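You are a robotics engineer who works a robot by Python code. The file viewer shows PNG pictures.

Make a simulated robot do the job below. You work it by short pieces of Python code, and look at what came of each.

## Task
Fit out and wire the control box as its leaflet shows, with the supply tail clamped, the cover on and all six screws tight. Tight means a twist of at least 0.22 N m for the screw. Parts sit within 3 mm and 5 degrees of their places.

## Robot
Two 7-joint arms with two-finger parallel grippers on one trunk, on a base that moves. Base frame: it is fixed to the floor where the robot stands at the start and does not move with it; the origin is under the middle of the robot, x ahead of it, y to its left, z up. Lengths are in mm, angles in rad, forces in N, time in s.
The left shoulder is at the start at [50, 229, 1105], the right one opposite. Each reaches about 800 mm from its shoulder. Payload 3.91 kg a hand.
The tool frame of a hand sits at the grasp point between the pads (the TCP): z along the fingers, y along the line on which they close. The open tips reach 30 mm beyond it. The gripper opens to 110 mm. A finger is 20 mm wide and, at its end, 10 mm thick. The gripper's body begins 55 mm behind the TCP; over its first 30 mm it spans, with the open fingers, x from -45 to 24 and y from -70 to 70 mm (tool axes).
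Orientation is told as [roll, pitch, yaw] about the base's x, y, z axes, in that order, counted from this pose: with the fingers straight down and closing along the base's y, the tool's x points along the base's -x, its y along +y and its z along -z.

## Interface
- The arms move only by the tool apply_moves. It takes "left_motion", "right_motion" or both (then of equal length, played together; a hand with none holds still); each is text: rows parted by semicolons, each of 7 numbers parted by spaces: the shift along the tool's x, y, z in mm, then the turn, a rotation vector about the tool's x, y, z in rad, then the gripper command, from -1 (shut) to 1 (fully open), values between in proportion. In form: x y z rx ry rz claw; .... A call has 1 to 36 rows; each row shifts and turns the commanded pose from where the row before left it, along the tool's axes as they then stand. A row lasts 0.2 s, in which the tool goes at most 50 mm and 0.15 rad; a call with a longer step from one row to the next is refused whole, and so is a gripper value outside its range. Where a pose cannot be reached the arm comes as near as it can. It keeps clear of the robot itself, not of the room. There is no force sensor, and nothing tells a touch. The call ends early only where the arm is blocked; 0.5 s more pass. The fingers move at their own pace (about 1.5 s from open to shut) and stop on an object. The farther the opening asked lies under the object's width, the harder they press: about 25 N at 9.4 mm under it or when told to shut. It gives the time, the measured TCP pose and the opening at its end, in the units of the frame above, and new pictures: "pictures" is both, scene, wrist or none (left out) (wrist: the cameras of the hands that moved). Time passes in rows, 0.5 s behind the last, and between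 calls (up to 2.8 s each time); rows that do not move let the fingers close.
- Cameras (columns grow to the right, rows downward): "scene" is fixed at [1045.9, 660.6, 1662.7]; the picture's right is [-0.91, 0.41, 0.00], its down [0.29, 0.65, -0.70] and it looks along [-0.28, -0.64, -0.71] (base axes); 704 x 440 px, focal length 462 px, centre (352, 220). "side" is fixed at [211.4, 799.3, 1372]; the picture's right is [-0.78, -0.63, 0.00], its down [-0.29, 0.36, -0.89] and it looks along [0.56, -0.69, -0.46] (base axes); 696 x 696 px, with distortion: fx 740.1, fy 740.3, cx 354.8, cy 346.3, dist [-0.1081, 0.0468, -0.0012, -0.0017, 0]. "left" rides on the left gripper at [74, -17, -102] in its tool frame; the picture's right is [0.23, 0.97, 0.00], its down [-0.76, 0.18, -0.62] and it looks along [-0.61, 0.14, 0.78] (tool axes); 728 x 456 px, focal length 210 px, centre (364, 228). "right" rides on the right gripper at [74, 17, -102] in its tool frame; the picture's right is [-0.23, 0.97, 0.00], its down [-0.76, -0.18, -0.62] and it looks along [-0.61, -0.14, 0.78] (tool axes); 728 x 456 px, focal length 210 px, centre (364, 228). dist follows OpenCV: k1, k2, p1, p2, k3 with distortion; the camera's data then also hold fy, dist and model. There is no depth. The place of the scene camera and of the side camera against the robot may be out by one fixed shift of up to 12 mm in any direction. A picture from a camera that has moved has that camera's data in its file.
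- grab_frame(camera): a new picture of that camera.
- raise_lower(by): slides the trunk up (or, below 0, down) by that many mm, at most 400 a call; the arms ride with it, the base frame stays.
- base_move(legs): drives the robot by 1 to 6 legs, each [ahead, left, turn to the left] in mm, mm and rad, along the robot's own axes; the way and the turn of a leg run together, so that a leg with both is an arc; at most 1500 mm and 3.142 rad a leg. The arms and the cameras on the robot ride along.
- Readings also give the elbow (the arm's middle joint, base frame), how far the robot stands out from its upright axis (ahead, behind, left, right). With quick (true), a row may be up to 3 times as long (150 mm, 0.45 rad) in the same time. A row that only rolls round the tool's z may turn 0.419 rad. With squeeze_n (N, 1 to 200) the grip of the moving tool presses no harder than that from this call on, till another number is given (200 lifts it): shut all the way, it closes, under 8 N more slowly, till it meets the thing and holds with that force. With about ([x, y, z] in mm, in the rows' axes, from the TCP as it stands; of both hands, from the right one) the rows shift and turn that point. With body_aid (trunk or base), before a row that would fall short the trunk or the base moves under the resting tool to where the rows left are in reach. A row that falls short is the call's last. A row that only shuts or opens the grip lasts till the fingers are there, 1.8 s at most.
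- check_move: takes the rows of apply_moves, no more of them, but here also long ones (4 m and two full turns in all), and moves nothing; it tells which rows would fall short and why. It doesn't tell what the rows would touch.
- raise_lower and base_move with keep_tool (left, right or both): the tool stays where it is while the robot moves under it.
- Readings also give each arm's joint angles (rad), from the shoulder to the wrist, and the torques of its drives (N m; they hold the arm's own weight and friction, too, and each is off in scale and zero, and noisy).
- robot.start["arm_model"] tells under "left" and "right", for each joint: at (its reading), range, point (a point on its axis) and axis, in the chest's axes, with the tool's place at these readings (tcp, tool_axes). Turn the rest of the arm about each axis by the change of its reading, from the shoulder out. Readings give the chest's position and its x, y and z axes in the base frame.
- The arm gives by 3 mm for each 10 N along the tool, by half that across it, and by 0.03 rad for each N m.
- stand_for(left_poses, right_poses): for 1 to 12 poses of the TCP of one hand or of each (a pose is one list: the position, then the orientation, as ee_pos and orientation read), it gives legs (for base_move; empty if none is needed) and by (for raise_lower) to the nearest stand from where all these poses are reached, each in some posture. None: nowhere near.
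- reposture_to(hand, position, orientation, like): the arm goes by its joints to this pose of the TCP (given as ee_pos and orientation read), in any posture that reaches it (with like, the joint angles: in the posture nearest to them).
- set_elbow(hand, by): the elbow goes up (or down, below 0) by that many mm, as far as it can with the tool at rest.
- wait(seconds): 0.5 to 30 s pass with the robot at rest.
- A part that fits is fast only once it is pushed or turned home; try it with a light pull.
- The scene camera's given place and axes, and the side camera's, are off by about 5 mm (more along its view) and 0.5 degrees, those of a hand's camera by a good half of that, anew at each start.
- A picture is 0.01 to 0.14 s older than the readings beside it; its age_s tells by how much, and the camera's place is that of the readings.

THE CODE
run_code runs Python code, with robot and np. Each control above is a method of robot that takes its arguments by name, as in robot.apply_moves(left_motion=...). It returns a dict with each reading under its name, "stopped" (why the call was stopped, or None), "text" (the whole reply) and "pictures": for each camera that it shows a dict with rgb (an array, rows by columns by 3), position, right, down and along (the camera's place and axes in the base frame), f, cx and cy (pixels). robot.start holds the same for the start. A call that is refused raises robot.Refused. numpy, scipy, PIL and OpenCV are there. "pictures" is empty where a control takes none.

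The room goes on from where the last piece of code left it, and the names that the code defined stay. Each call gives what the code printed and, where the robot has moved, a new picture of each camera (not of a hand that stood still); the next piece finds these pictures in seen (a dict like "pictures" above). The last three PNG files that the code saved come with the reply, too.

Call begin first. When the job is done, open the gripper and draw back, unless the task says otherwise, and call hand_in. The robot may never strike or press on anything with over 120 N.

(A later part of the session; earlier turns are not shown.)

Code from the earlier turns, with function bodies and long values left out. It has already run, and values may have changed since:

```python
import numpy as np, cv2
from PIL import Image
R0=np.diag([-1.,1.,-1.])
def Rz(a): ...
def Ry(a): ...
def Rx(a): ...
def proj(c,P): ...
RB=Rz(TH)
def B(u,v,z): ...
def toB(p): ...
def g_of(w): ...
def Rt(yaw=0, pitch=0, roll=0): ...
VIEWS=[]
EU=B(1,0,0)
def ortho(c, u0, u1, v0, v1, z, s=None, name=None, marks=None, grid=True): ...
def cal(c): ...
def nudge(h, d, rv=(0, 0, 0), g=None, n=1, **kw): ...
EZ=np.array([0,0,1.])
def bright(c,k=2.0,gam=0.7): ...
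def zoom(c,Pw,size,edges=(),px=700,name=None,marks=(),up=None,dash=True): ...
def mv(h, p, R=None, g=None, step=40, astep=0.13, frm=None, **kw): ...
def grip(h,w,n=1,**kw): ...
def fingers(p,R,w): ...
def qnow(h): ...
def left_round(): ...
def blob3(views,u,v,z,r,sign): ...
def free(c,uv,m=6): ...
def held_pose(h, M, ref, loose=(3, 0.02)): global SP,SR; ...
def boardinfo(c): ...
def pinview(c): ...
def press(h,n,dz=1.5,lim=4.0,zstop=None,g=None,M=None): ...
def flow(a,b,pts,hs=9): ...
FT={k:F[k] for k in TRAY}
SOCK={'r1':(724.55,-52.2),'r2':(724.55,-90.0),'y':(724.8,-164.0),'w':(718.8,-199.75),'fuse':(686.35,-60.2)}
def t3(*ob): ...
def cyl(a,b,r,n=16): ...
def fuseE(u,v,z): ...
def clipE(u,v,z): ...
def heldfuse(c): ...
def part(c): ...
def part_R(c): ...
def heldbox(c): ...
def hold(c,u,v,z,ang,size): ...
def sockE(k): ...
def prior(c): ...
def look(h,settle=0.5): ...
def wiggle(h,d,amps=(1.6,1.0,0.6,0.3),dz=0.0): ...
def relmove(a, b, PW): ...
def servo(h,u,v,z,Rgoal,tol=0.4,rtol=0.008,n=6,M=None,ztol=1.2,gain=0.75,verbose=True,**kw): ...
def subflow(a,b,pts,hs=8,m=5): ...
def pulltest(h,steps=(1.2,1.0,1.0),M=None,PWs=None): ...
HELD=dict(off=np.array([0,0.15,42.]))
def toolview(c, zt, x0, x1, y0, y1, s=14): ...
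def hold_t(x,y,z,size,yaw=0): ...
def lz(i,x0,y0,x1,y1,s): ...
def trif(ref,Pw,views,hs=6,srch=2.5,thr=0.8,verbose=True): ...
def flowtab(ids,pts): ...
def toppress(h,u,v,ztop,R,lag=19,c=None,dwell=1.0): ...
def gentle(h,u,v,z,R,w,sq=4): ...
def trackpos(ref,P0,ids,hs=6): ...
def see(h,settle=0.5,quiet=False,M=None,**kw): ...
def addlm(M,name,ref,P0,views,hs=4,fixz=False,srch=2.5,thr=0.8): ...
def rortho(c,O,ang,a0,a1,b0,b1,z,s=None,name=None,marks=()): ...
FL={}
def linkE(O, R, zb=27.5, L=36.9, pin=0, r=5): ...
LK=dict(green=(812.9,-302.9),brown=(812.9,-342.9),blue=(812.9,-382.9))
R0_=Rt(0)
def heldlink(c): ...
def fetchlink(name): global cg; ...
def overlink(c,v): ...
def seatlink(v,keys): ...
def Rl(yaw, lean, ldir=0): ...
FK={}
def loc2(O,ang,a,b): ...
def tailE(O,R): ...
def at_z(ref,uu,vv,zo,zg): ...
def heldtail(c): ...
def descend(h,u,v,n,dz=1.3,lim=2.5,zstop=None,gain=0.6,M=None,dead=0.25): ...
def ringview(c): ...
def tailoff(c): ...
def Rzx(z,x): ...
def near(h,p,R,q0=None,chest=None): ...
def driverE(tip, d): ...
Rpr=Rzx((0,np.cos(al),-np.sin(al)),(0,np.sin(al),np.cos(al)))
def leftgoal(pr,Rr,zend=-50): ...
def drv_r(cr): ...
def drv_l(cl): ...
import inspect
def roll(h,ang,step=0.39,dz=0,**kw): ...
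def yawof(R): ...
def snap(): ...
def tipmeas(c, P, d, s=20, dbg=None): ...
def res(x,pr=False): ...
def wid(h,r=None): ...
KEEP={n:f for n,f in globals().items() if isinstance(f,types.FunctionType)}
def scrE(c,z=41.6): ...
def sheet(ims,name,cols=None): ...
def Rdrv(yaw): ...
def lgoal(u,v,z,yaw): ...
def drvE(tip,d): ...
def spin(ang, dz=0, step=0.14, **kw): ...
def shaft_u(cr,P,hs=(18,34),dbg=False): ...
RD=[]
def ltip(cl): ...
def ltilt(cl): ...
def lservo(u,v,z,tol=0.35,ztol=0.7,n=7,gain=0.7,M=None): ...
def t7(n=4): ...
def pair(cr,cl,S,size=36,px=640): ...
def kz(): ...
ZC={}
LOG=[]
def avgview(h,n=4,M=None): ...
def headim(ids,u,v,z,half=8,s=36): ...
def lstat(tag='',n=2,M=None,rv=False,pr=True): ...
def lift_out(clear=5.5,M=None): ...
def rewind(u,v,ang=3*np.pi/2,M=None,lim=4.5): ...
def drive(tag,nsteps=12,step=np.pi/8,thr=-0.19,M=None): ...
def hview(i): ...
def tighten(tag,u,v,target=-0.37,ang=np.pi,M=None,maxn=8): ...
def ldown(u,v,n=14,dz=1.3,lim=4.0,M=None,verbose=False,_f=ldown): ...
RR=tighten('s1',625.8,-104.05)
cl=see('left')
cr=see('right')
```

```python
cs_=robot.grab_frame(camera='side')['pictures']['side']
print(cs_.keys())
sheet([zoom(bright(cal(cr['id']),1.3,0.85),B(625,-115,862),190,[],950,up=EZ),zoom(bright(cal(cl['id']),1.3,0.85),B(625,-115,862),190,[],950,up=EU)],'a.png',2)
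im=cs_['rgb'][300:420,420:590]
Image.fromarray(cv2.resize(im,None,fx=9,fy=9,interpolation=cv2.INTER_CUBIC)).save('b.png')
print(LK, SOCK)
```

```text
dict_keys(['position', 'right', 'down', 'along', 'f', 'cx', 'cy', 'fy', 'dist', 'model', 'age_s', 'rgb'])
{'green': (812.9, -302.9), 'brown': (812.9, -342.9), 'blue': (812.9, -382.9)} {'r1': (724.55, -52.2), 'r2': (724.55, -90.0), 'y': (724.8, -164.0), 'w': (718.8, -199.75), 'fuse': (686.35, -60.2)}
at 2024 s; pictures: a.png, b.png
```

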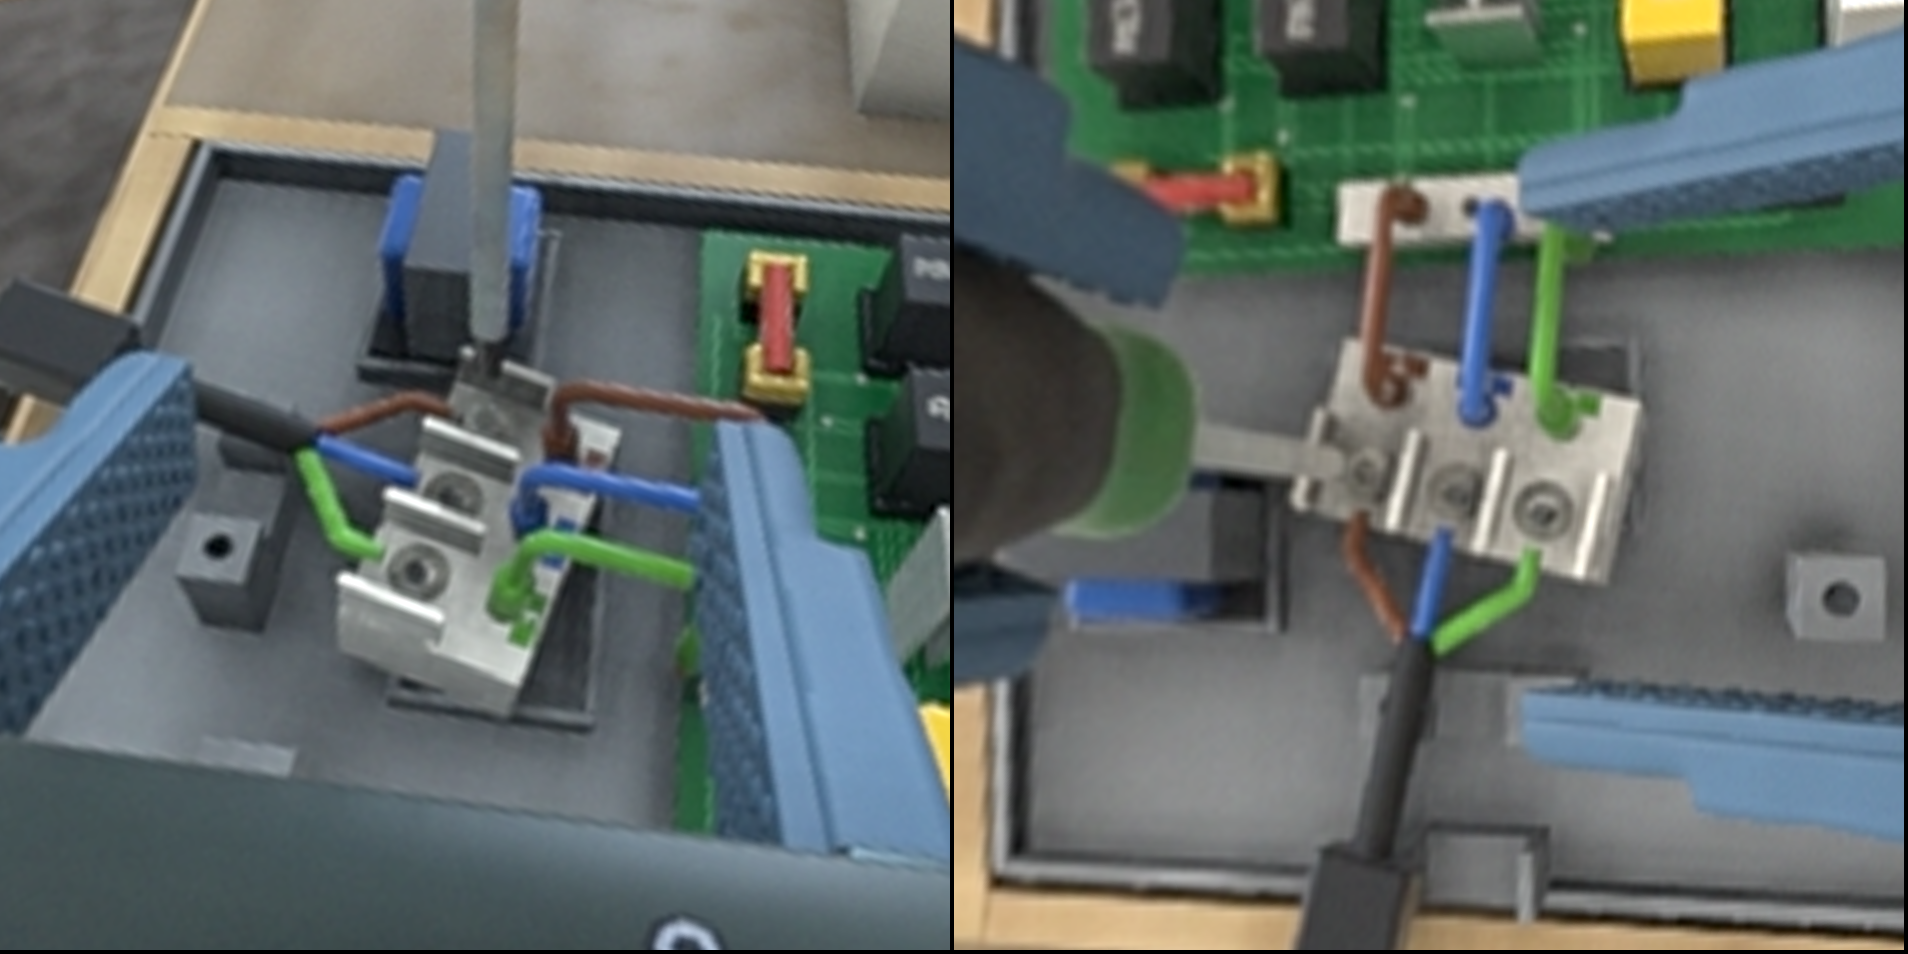

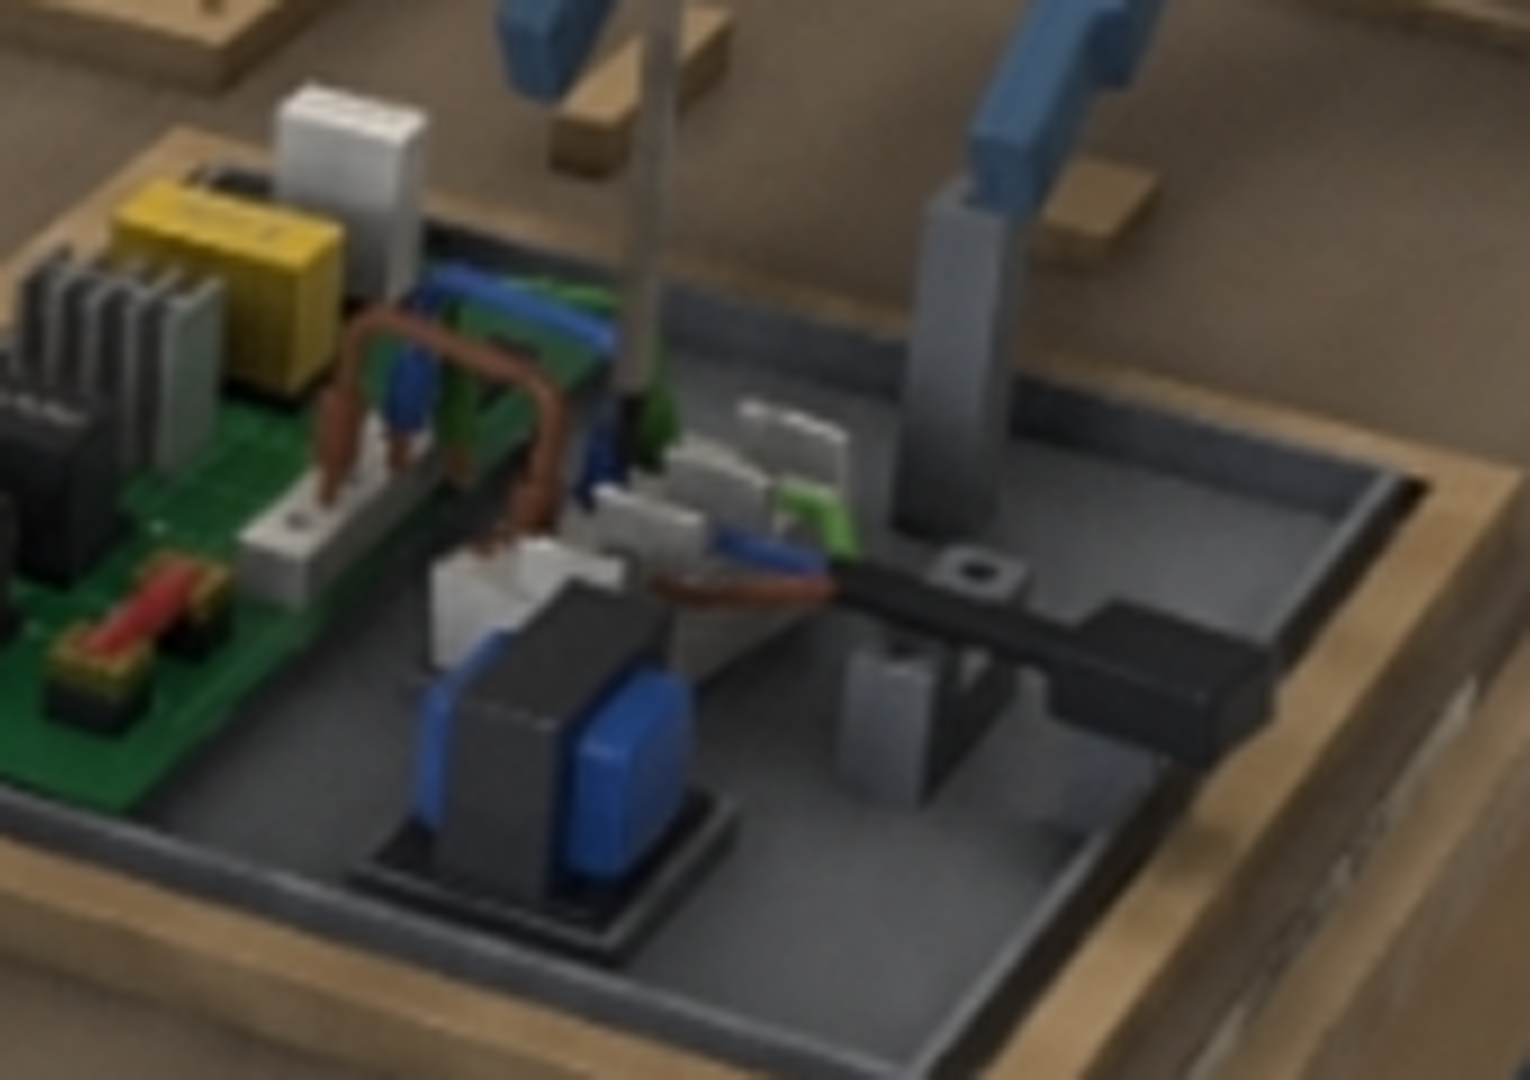

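```python
nudge('left',(0,0,15),n=3)
nudge('left',(0,0,50),n=3)
cr2=see('right')
mv('left',*lgoal(600,170,975,2.4),step=30)
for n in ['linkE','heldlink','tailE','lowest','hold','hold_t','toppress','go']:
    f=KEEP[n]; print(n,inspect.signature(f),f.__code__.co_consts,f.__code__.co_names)
print({k:(np.round(toB(v['P']),1).tolist(), v.get('dead')) for k,v in FL.items() if 'P' in v})
print({k:(np.round(toB(v['P']),1).tolist(), v.get('dead')) for k,v in FK.items() if 'P' in v})
sheet([zoom(bright(cal(k['id']),1.3,0.85),B(625,-115,862),150,[],900,up=EZ) for k in (cr,cr2)],'a.png',2)
```

```text
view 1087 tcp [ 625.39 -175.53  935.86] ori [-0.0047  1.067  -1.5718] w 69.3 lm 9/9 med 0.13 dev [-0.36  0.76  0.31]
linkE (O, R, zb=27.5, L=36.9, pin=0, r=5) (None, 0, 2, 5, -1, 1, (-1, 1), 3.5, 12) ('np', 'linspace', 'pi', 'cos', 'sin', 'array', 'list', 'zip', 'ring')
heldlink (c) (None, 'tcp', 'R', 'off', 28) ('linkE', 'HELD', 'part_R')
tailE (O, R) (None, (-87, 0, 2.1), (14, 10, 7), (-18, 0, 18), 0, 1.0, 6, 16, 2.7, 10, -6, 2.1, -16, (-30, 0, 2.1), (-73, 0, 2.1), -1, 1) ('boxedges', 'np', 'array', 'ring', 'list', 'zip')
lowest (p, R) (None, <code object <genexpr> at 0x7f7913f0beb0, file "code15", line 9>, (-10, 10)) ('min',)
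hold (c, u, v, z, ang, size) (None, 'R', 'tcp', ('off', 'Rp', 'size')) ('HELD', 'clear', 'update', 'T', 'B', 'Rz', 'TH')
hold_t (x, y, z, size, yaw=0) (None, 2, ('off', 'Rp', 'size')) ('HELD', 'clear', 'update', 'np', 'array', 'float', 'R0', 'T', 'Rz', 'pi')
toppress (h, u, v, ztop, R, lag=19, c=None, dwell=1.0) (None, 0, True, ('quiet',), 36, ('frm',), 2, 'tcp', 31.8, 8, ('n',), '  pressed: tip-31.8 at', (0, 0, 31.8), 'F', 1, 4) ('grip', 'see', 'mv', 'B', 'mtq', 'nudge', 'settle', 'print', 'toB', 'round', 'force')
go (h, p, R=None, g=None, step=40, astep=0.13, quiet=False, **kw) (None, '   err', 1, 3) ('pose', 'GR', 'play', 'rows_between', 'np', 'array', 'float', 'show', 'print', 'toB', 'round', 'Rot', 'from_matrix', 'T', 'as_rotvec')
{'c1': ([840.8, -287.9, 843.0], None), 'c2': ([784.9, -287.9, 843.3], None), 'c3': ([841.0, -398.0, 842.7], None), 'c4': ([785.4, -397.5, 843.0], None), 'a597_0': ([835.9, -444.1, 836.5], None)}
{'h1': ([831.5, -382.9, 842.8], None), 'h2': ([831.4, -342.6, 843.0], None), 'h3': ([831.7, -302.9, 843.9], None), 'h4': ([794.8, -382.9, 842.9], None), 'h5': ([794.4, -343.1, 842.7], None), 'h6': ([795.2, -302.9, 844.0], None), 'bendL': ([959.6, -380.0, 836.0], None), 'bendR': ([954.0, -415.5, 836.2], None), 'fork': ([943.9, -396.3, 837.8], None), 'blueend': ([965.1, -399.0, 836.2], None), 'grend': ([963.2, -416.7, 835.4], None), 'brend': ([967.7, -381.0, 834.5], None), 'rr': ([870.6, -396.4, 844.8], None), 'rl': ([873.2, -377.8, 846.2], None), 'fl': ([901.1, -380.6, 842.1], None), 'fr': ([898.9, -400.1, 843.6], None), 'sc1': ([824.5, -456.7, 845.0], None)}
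at 2030 s; pictures: scene, left, side, a.png
```

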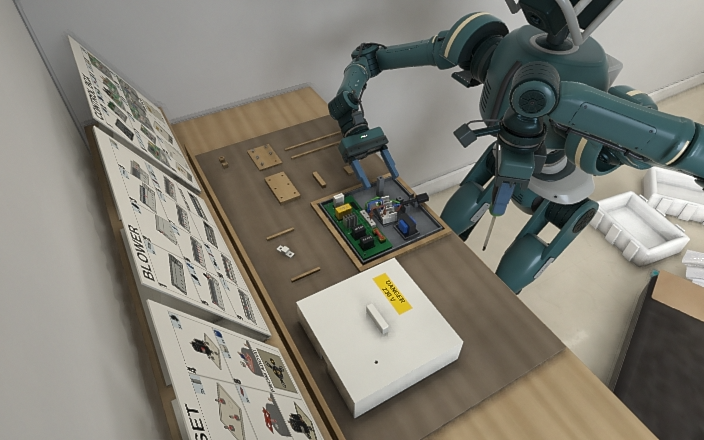

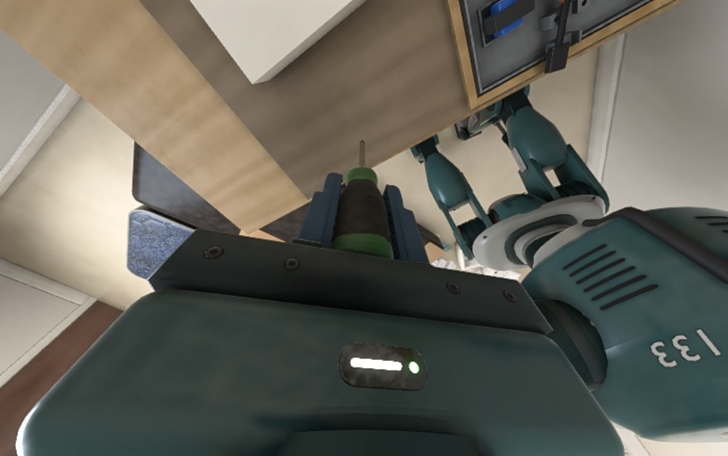

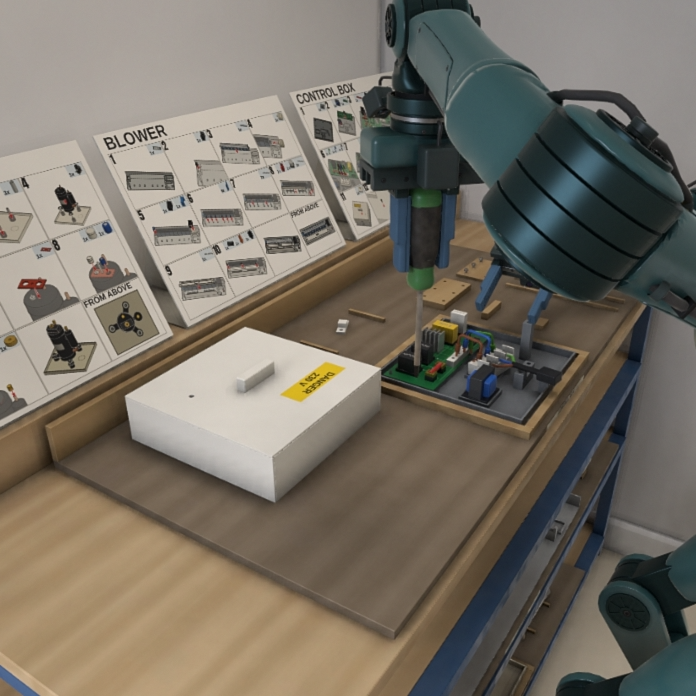

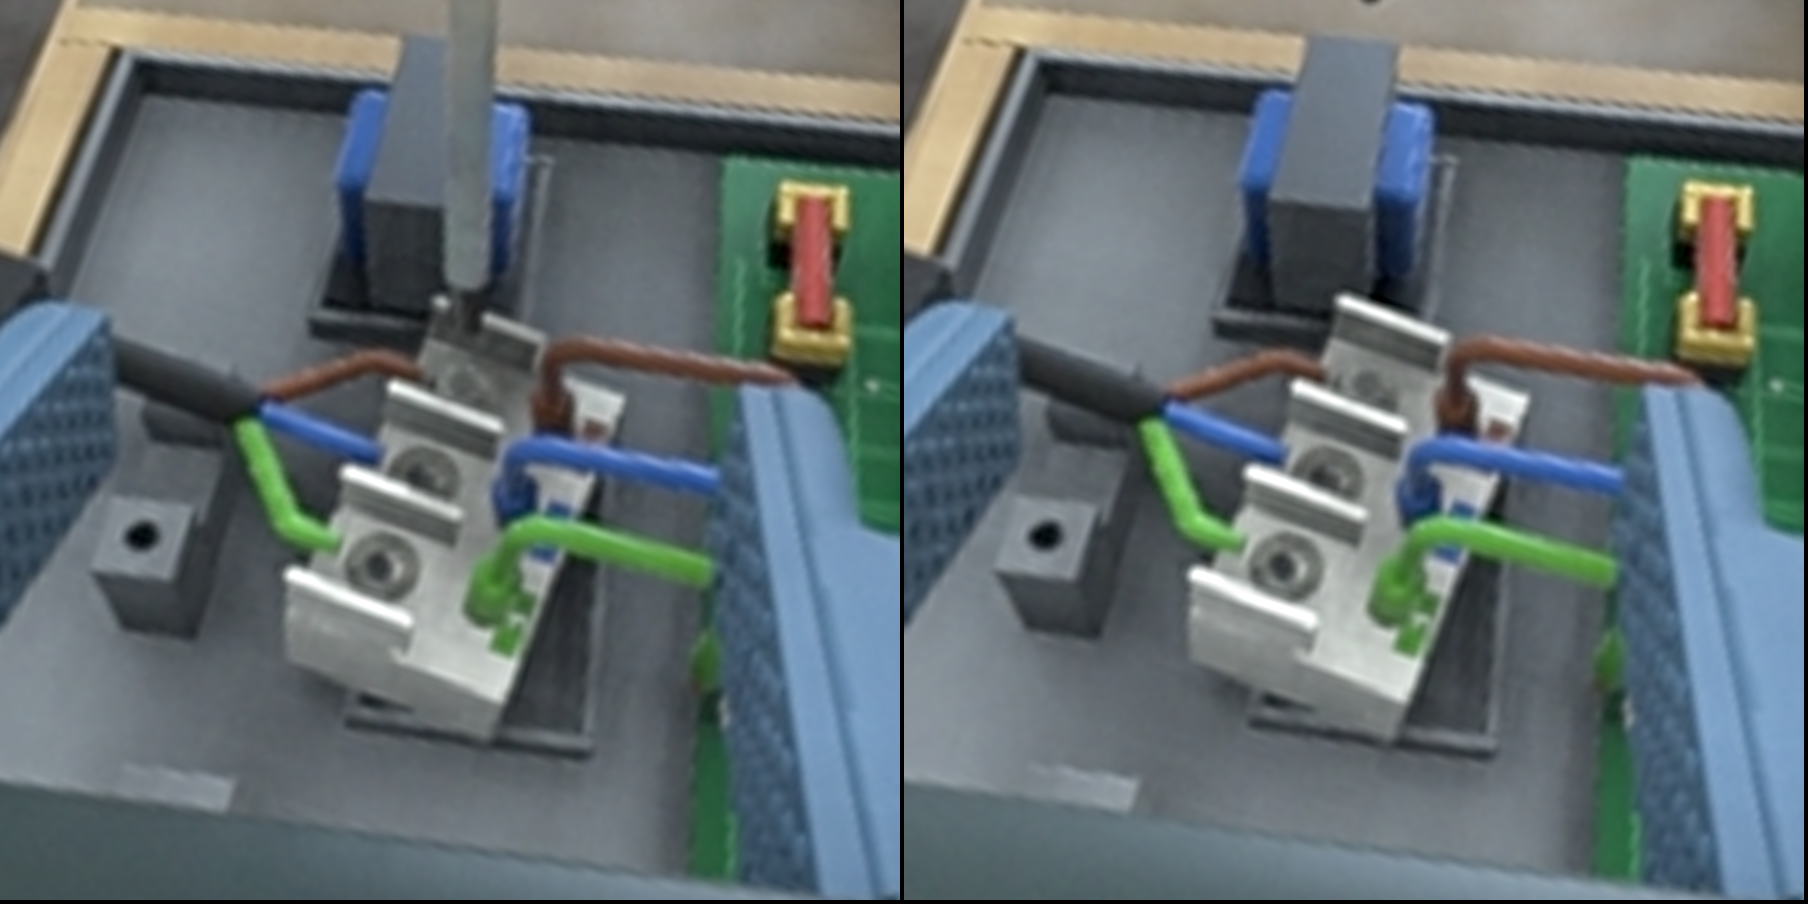

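```python
for k in ('tm_l','tm_r','clL','bl'): FT[k]['dead']=True
mv('right',B(626,-200,985),Rpr,g=g_of(100))
mv('right',B(655,-170,975),Rt(-np.pi/2))
SV=[]
for (u,v,z,yw) in [(655,-160,945,-np.pi/2),(655,-110,945,-np.pi/2),(665,-121,945,-np.pi),(620,-121,945,-np.pi),(660,-121,945,-0.8),(670,-121,945,0),(700,-121,945,0),(625,-115,945,0)]:
    mv('right',B(u,v,z),Rt(yw)); k=see('right'); SV.append(k['id'])
sheet([ortho(bright(cal(i),1.3,0.85),600,700,-170,-70,885,s=4.9) for i in SV],'a.png',4)
```

```text
view 1088 tcp [ 653.78 -159.74  945.13] ori [ 0.0015 -0.0064 -1.5682] w 100.6 lm 11/11 med 0.13 dev [-0.58  0.37 -0.77]
view 1089 tcp [ 653.4  -111.5   943.53] ori [-0.0013  0.0054 -1.5606] w 100.6 lm 15/16 med 0.15 dev [-0.28  1.43 -0.54]
view 1090 tcp [ 665.18 -120.05  944.36] ori [-0.     -0.0038 -3.1371] w 100.6 lm 19/20 med 0.16 dev [-1.16  1.41 -0.49]
view 1091 tcp [ 617.84 -119.58  944.17] ori [-0.0015  0.0016  3.1412] w 100.6 lm 16/17 med 0.20 dev [-0.15  0.86  0.09]
view 1092 tcp [ 660.08 -120.33  945.19] ori [-0.004  -0.0009 -0.7931] w 100.6 lm 19/19 med 0.16 dev [ 0.4   0.24 -0.95]
view 1093 tcp [ 669.7  -123.04  943.35] ori [ 0.0054 -0.0011  0.0037] w 100.6 lm 15/15 med 0.14 dev [ 0.01  0.66 -0.81]
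view 1094 tcp [ 699.02 -119.84  944.08] ori [-0.0025  0.0021  0.0014] w 100.6 lm 15/17 med 0.16 dev [ 0.06  0.98 -0.15]
view 1095 tcp [ 626.66 -117.48  943.53] ori [0.0026 0.0061 0.0038] w 100.6 lm 12/12 med 0.18 dev [-0.01  0.75 -0.55]
at 2054 s; pictures: scene, right, side, a.png
```

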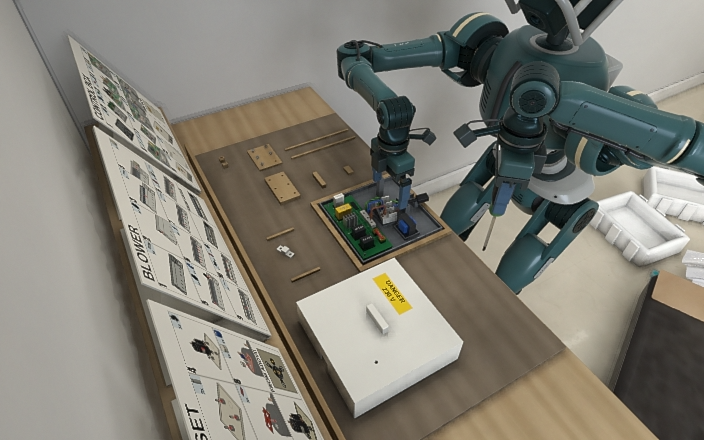

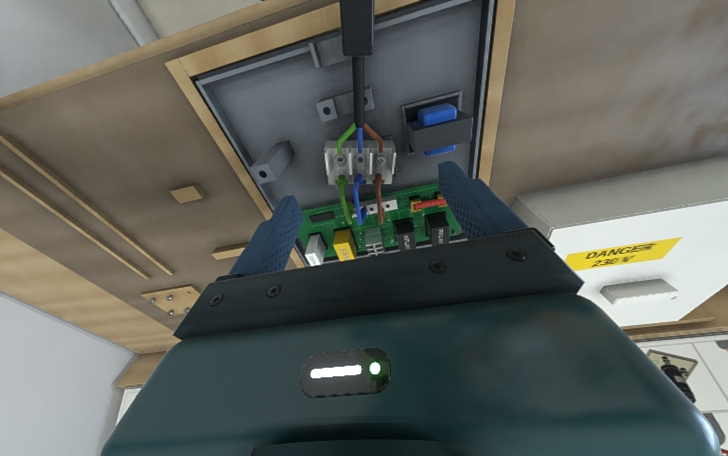

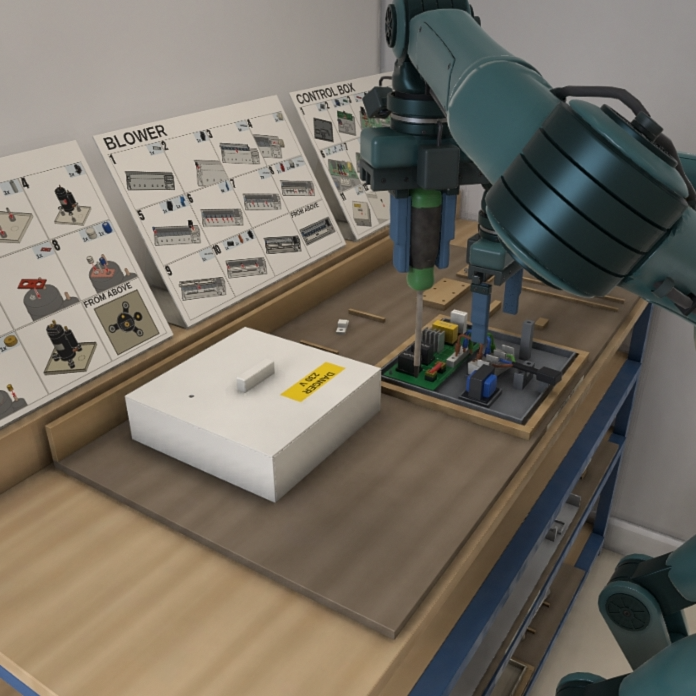

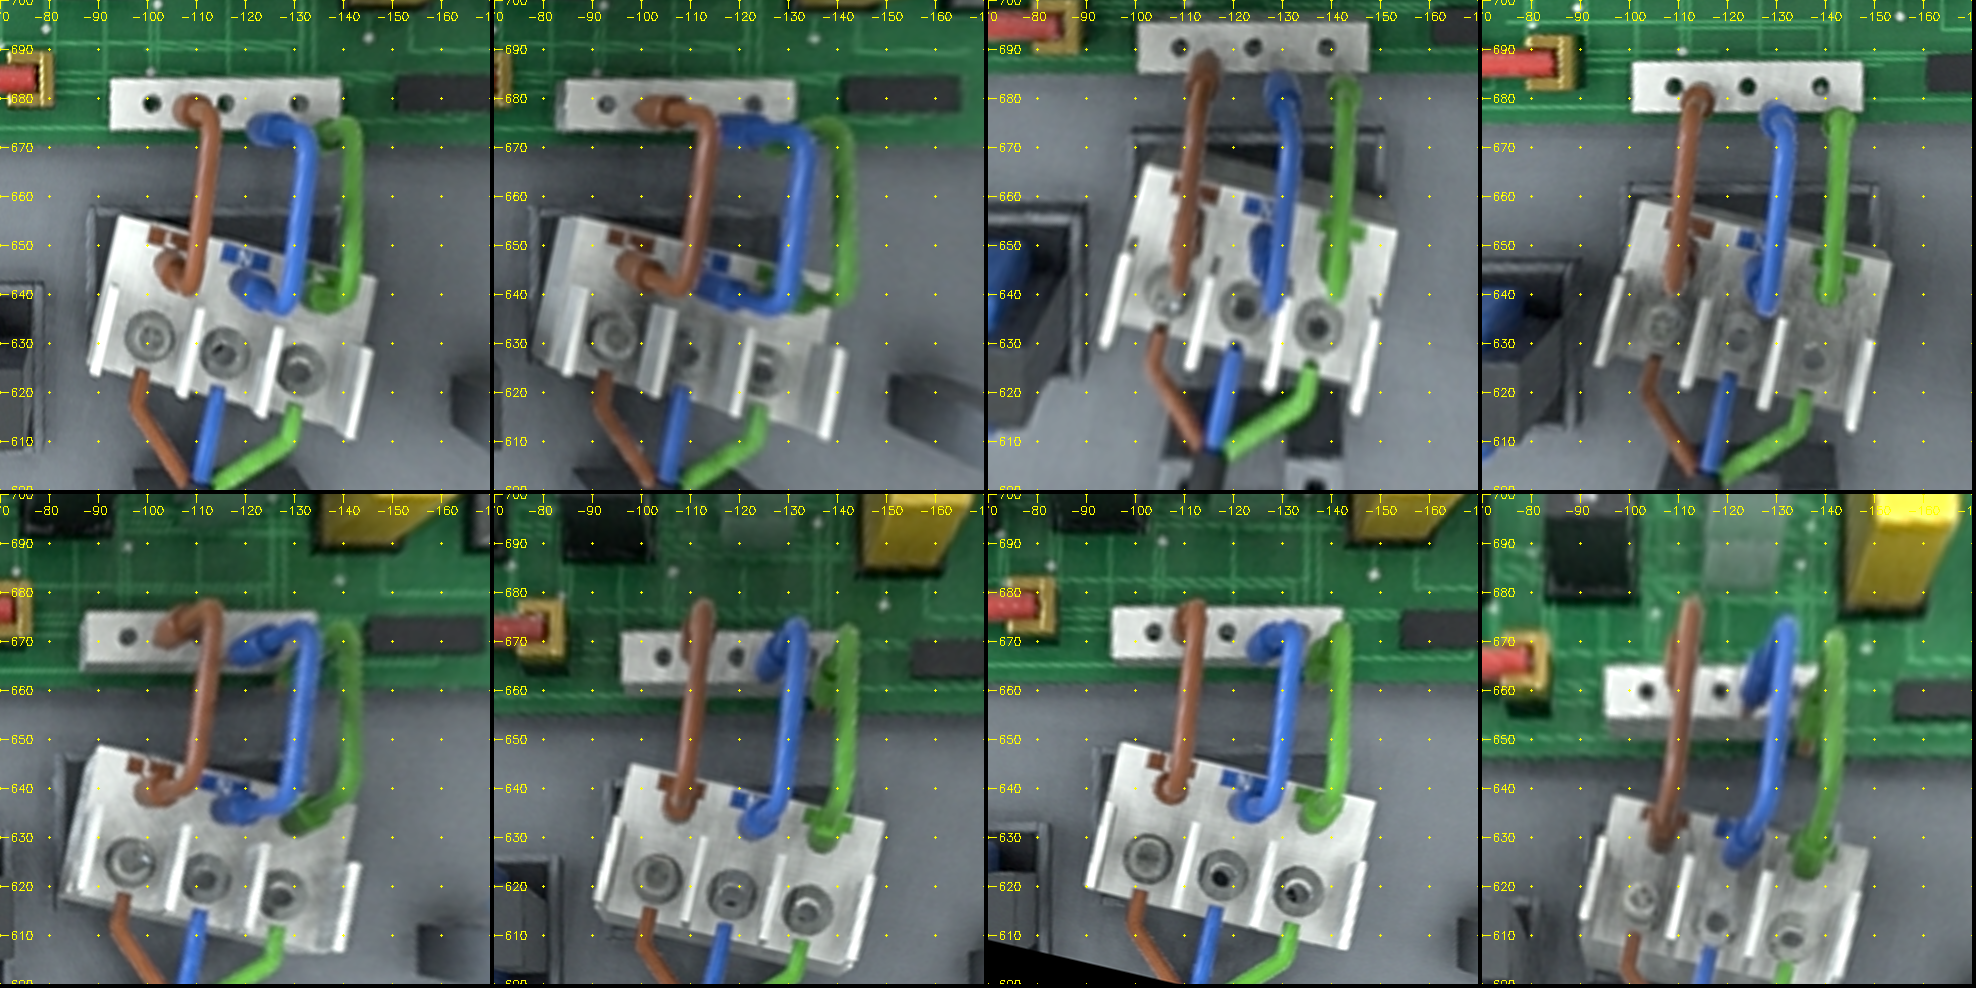

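```python
from scipy.optimize import minimize
from scipy.ndimage import map_coordinates
def colscore(rgb,col):
    f=rgb.astype(np.float32); r,g,b=f[...,0],f[...,1],f[...,2]; s=r+g+b+20
    if col=='brown': x=((r-g)/s-0.02)/0.13
    elif col=='blue': x=((b-r)/s-0.08)/0.17*np.clip(((b-g)/s-0.05)/0.06,0,1)
    else: x=((g-b)/s-0.03)/0.16*np.clip(((r-b)/s+0.01)/0.04,0,1)
    return np.clip(x,0,1)
def linkpts(L=36.9,zb=27.5,r=5):
    P=[];Rr=[]
    for s in (-1,1):
        for z in np.arange(2,11.5,1.5): P.append((s*L/2,0,z)); Rr.append(3.3)
        for z in np.arange(14,zb-r,1.5): P.append((s*L/2,0,z)); Rr.append(2.0)
        for a in np.linspace(0,np.pi/2,6): P.append((s*(L/2-r+r*np.cos(a)),0,zb-r+r*np.sin(a))); Rr.append(2.0)
    for x in np.arange(-L/2+r+1,L/2-r,1.3): P.append((x,0,zb)); Rr.append(2.0)
    return np.array(P),np.array(Rr)
LP,LR=linkpts()
def lpose(x): return B(*x[:3]),RB@Rz(x[5])@Ry(x[4])@Rx(x[3])
def fitlink(col,ids,x0,blur=(1.5,0.6)):
    cams=[cal(i) for i in ids]; x=np.array(x0,float); sc=np.array([1,1,1,.04,.04,.04])
    for bl in blur:
        maps=[cv2.GaussianBlur(colscore(c['rgb'],col),(0,0),bl+0.6) for c in cams]
        def cost(y):
            O,R=lpose(y*sc); W=O+LP@R.T; t=0
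            for c,m in zip(cams,maps):
                uv=proj(c,W); t+=map_coordinates(m,[uv[:,1],uv[:,0]],order=3 if False else 1).mean()
            return -t/len(cams)
        o=minimize(cost,x/sc,method='Powell',options=dict(xtol=0.02,ftol=1e-5)); 
        o=minimize(cost,o.x,method='Nelder-Mead',options=dict(xatol=0.01,fatol=1e-6,initial_simplex=np.vstack([o.x,o.x+0.5*np.eye(6)]))); x=o.x*sc
    O,R=lpose(x)
    print(col,np.round(x,3),'score %.2f'%-o.fun,'bar near',np.round(toB(O+R@[-13,0,27.5]),1),'far',np.round(toB(O+R@[13,0,27.5]),1),'feet',np.round(toB(O+R@[-18.45,0,0]),1),np.round(toB(O+R@[18.45,0,0]),1))
    return x
XL={}
XL['brown']=fitlink('brown',SV,[661,-110,859,0.05,0,-0.1])
XL['blue']=fitlink('blue',SV,[657,-127,861,0.1,0,-0.1])
XL['green']=fitlink('green',SV,[656,-140,858,0.05,0.05,-0.02])
E=[linkE(*lpose(XL[k])) for k in XL]
sheet([zoom(bright(cal(i),1.3,0.85),B(658,-125,870),70,E,640,up=EZ) for i in (SV[1],SV[2],SV[4],SV[5],SV[7],1087)],'a.png',3)
```

```text
brown [ 660.032 -108.792  858.443    0.096   -0.064   -0.112] score 0.82 bar near [ 645.1 -109.8  884.9] far [ 670.9 -112.7  886.6] feet [ 641.7 -106.7  857.3] [ 678.3 -110.8  859.6]
blue [ 656.12  -127.235  858.271    0.111   -0.07    -0.111] score 0.97 bar near [ 641.  -128.6  884.6] far [ 666.8 -131.5  886.4] feet [ 637.8 -125.2  857. ] [ 674.4 -129.3  859.6]
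green [ 652.61  -144.344  855.745   -0.088    0.154   -0.078] score 0.87 bar near [ 644.2 -141.3  884.8] far [ 669.8 -143.3  880.8] feet [ 634.4 -142.9  858.6] [ 670.8 -145.8  852.9]
at 2054 s; pictures: a.png
```

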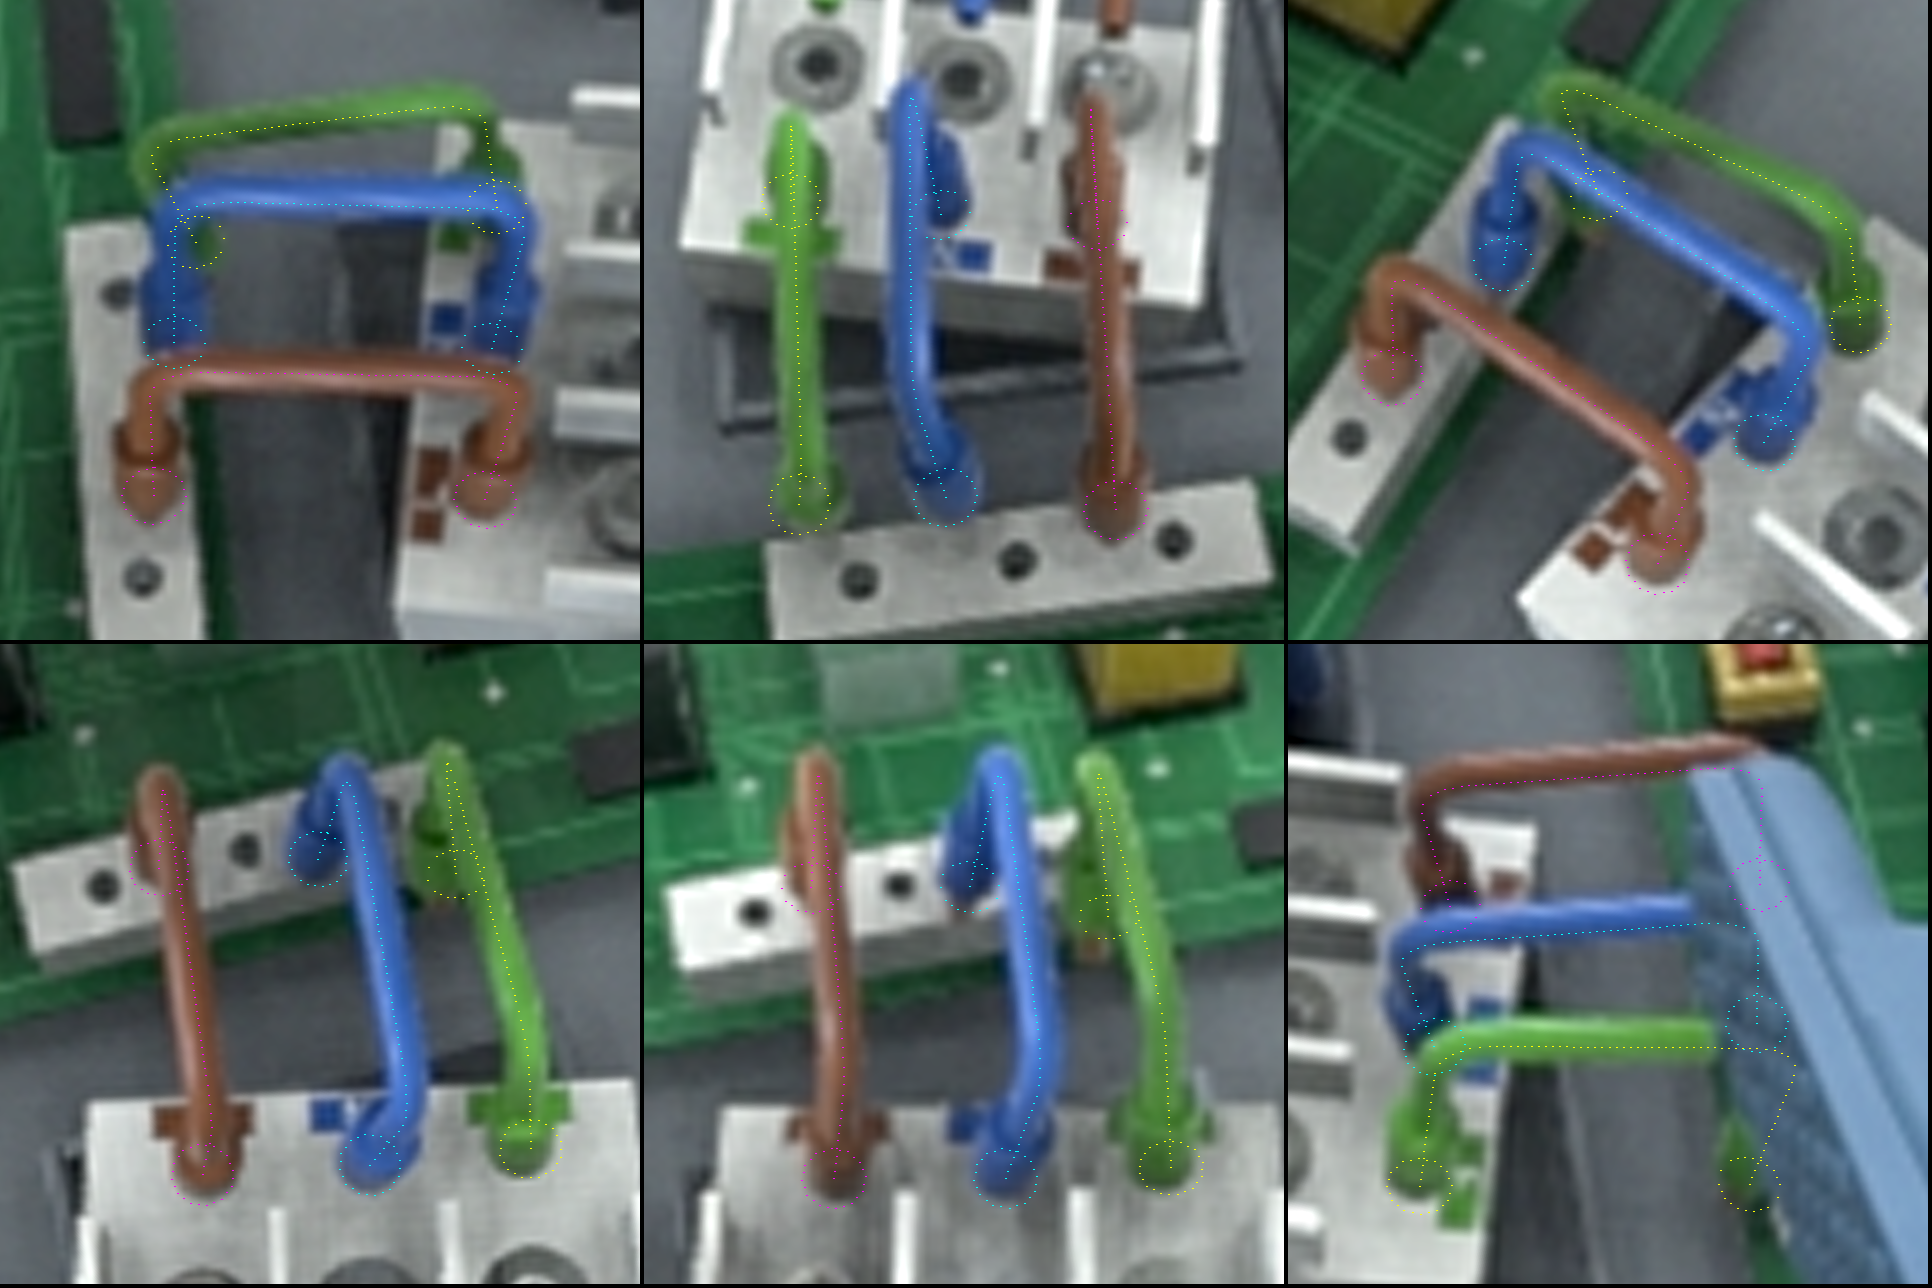

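```python
def link_grip_pose(x,zbar=26,dy=0):
    O,R=lpose(x); Rg=R@R0   # tool axes for a standard grip
    bar=O+R@np.array([0,dy,27.8])
    return bar-zbar*Rg[:,2],Rg
print(np.round(RB.T@link_grip_pose([0,0,0,0,0,0])[1],2), np.round(RB.T@R0_,2))
HELD.clear(); hold_t(0,0,0,(1,1,1))
pg,Rg=link_grip_pose(XL['brown'],dy=0.4)
mv('right',pg-35*Rg[:,2],Rg,g=g_of(10))
c=servo('right',*toB(pg-12*Rg[:,2]),Rg,tol=0.4)
E=[linkE(*lpose(XL[k])) for k in XL]
sheet([zoom(bright(cal(c['id']),1.3,0.85),B(658,-115,880),70,E+[fingers(pg,Rg,10)],800,up=EZ)],'a.png',3)
```

```text
[[-1.  0.  0.]
 [-0.  1.  0.]
 [ 0.  0. -1.]] [[-1.  0.  0.]
 [-0.  1.  0.]
 [ 0.  0. -1.]]
  servo it 2 err [ 0.39 -0.08  0.25] [0.0021 0.0034 0.0022] lm 15/15 med 0.28 dev [-0.45  0.6  -0.5 ]
at 2059 s; pictures: scene, right, side, a.png
```

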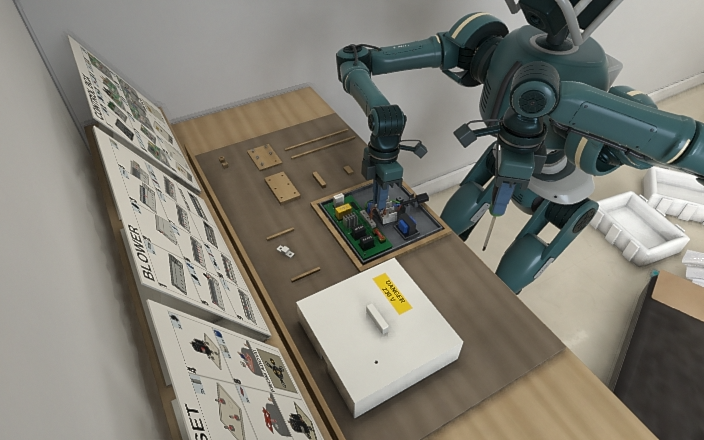

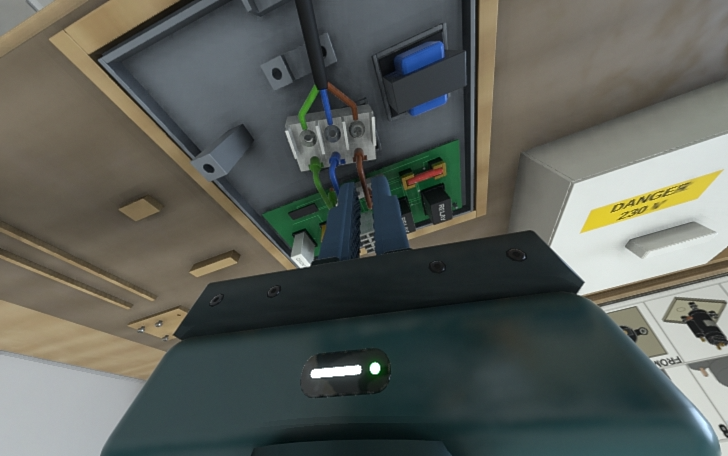

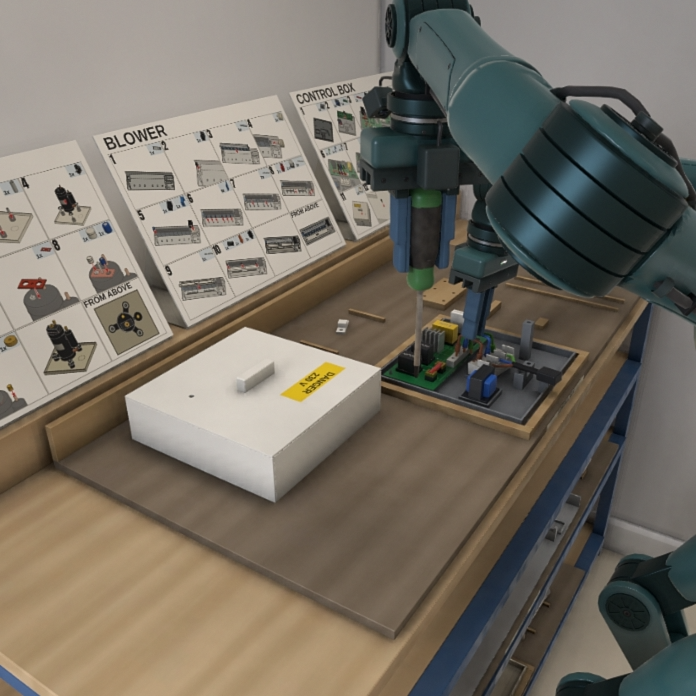

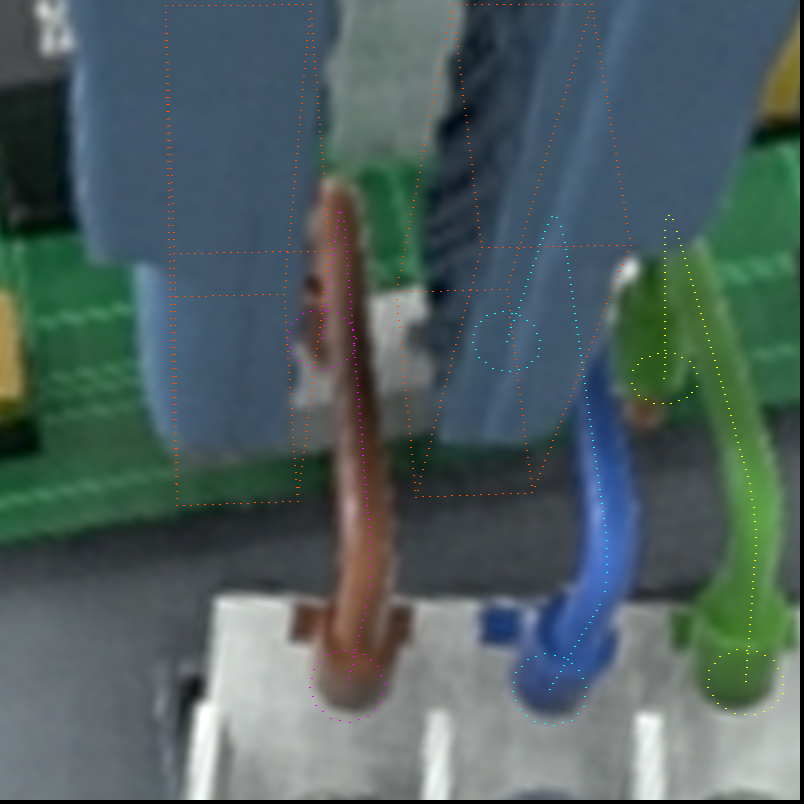

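```python
c=servo('right',*toB(pg),Rg,tol=0.4,ztol=0.8)
c0=c
grip('right',0,squeeze_n=200)
c1=see('right')
ax=toB(-Rg[:,2])
nudge('right',ax*4,n=3); c2=see('right')
nudge('right',ax*6,n=4); c3=see('right')
sheet([zoom(bright(cal(k['id']),1.3,0.85),B(645,-118,868),80,[],640,up=EZ) for k in (c0,c1,c2,c3)],'a.png',2)
```

```text
servo it 5 err [ 0.33  0.24 -0.4 ] [0.0011 0.0027 0.0023] lm 15/15 med 0.21 dev [-0.63 -0.01 -0.5 ]
view 1106 tcp [ 655.78 -113.33  912.29] ori [ 0.095  -0.0671 -0.1138] w 2.7 lm 16/16 med 0.23 dev [-0.6   0.01 -0.54]
view 1107 tcp [ 655.99 -113.46  916.37] ori [ 0.0947 -0.0673 -0.1144] w 2.7 lm 15/15 med 0.32 dev [-0.08 -0.27 -0.19]
view 1108 tcp [ 655.6  -113.82  922.68] ori [ 0.0953 -0.0673 -0.1144] w 2.7 lm 15/16 med 0.21 dev [-0.15  0.91 -0.37]
at 2070 s; pictures: scene, right, side, a.png
```

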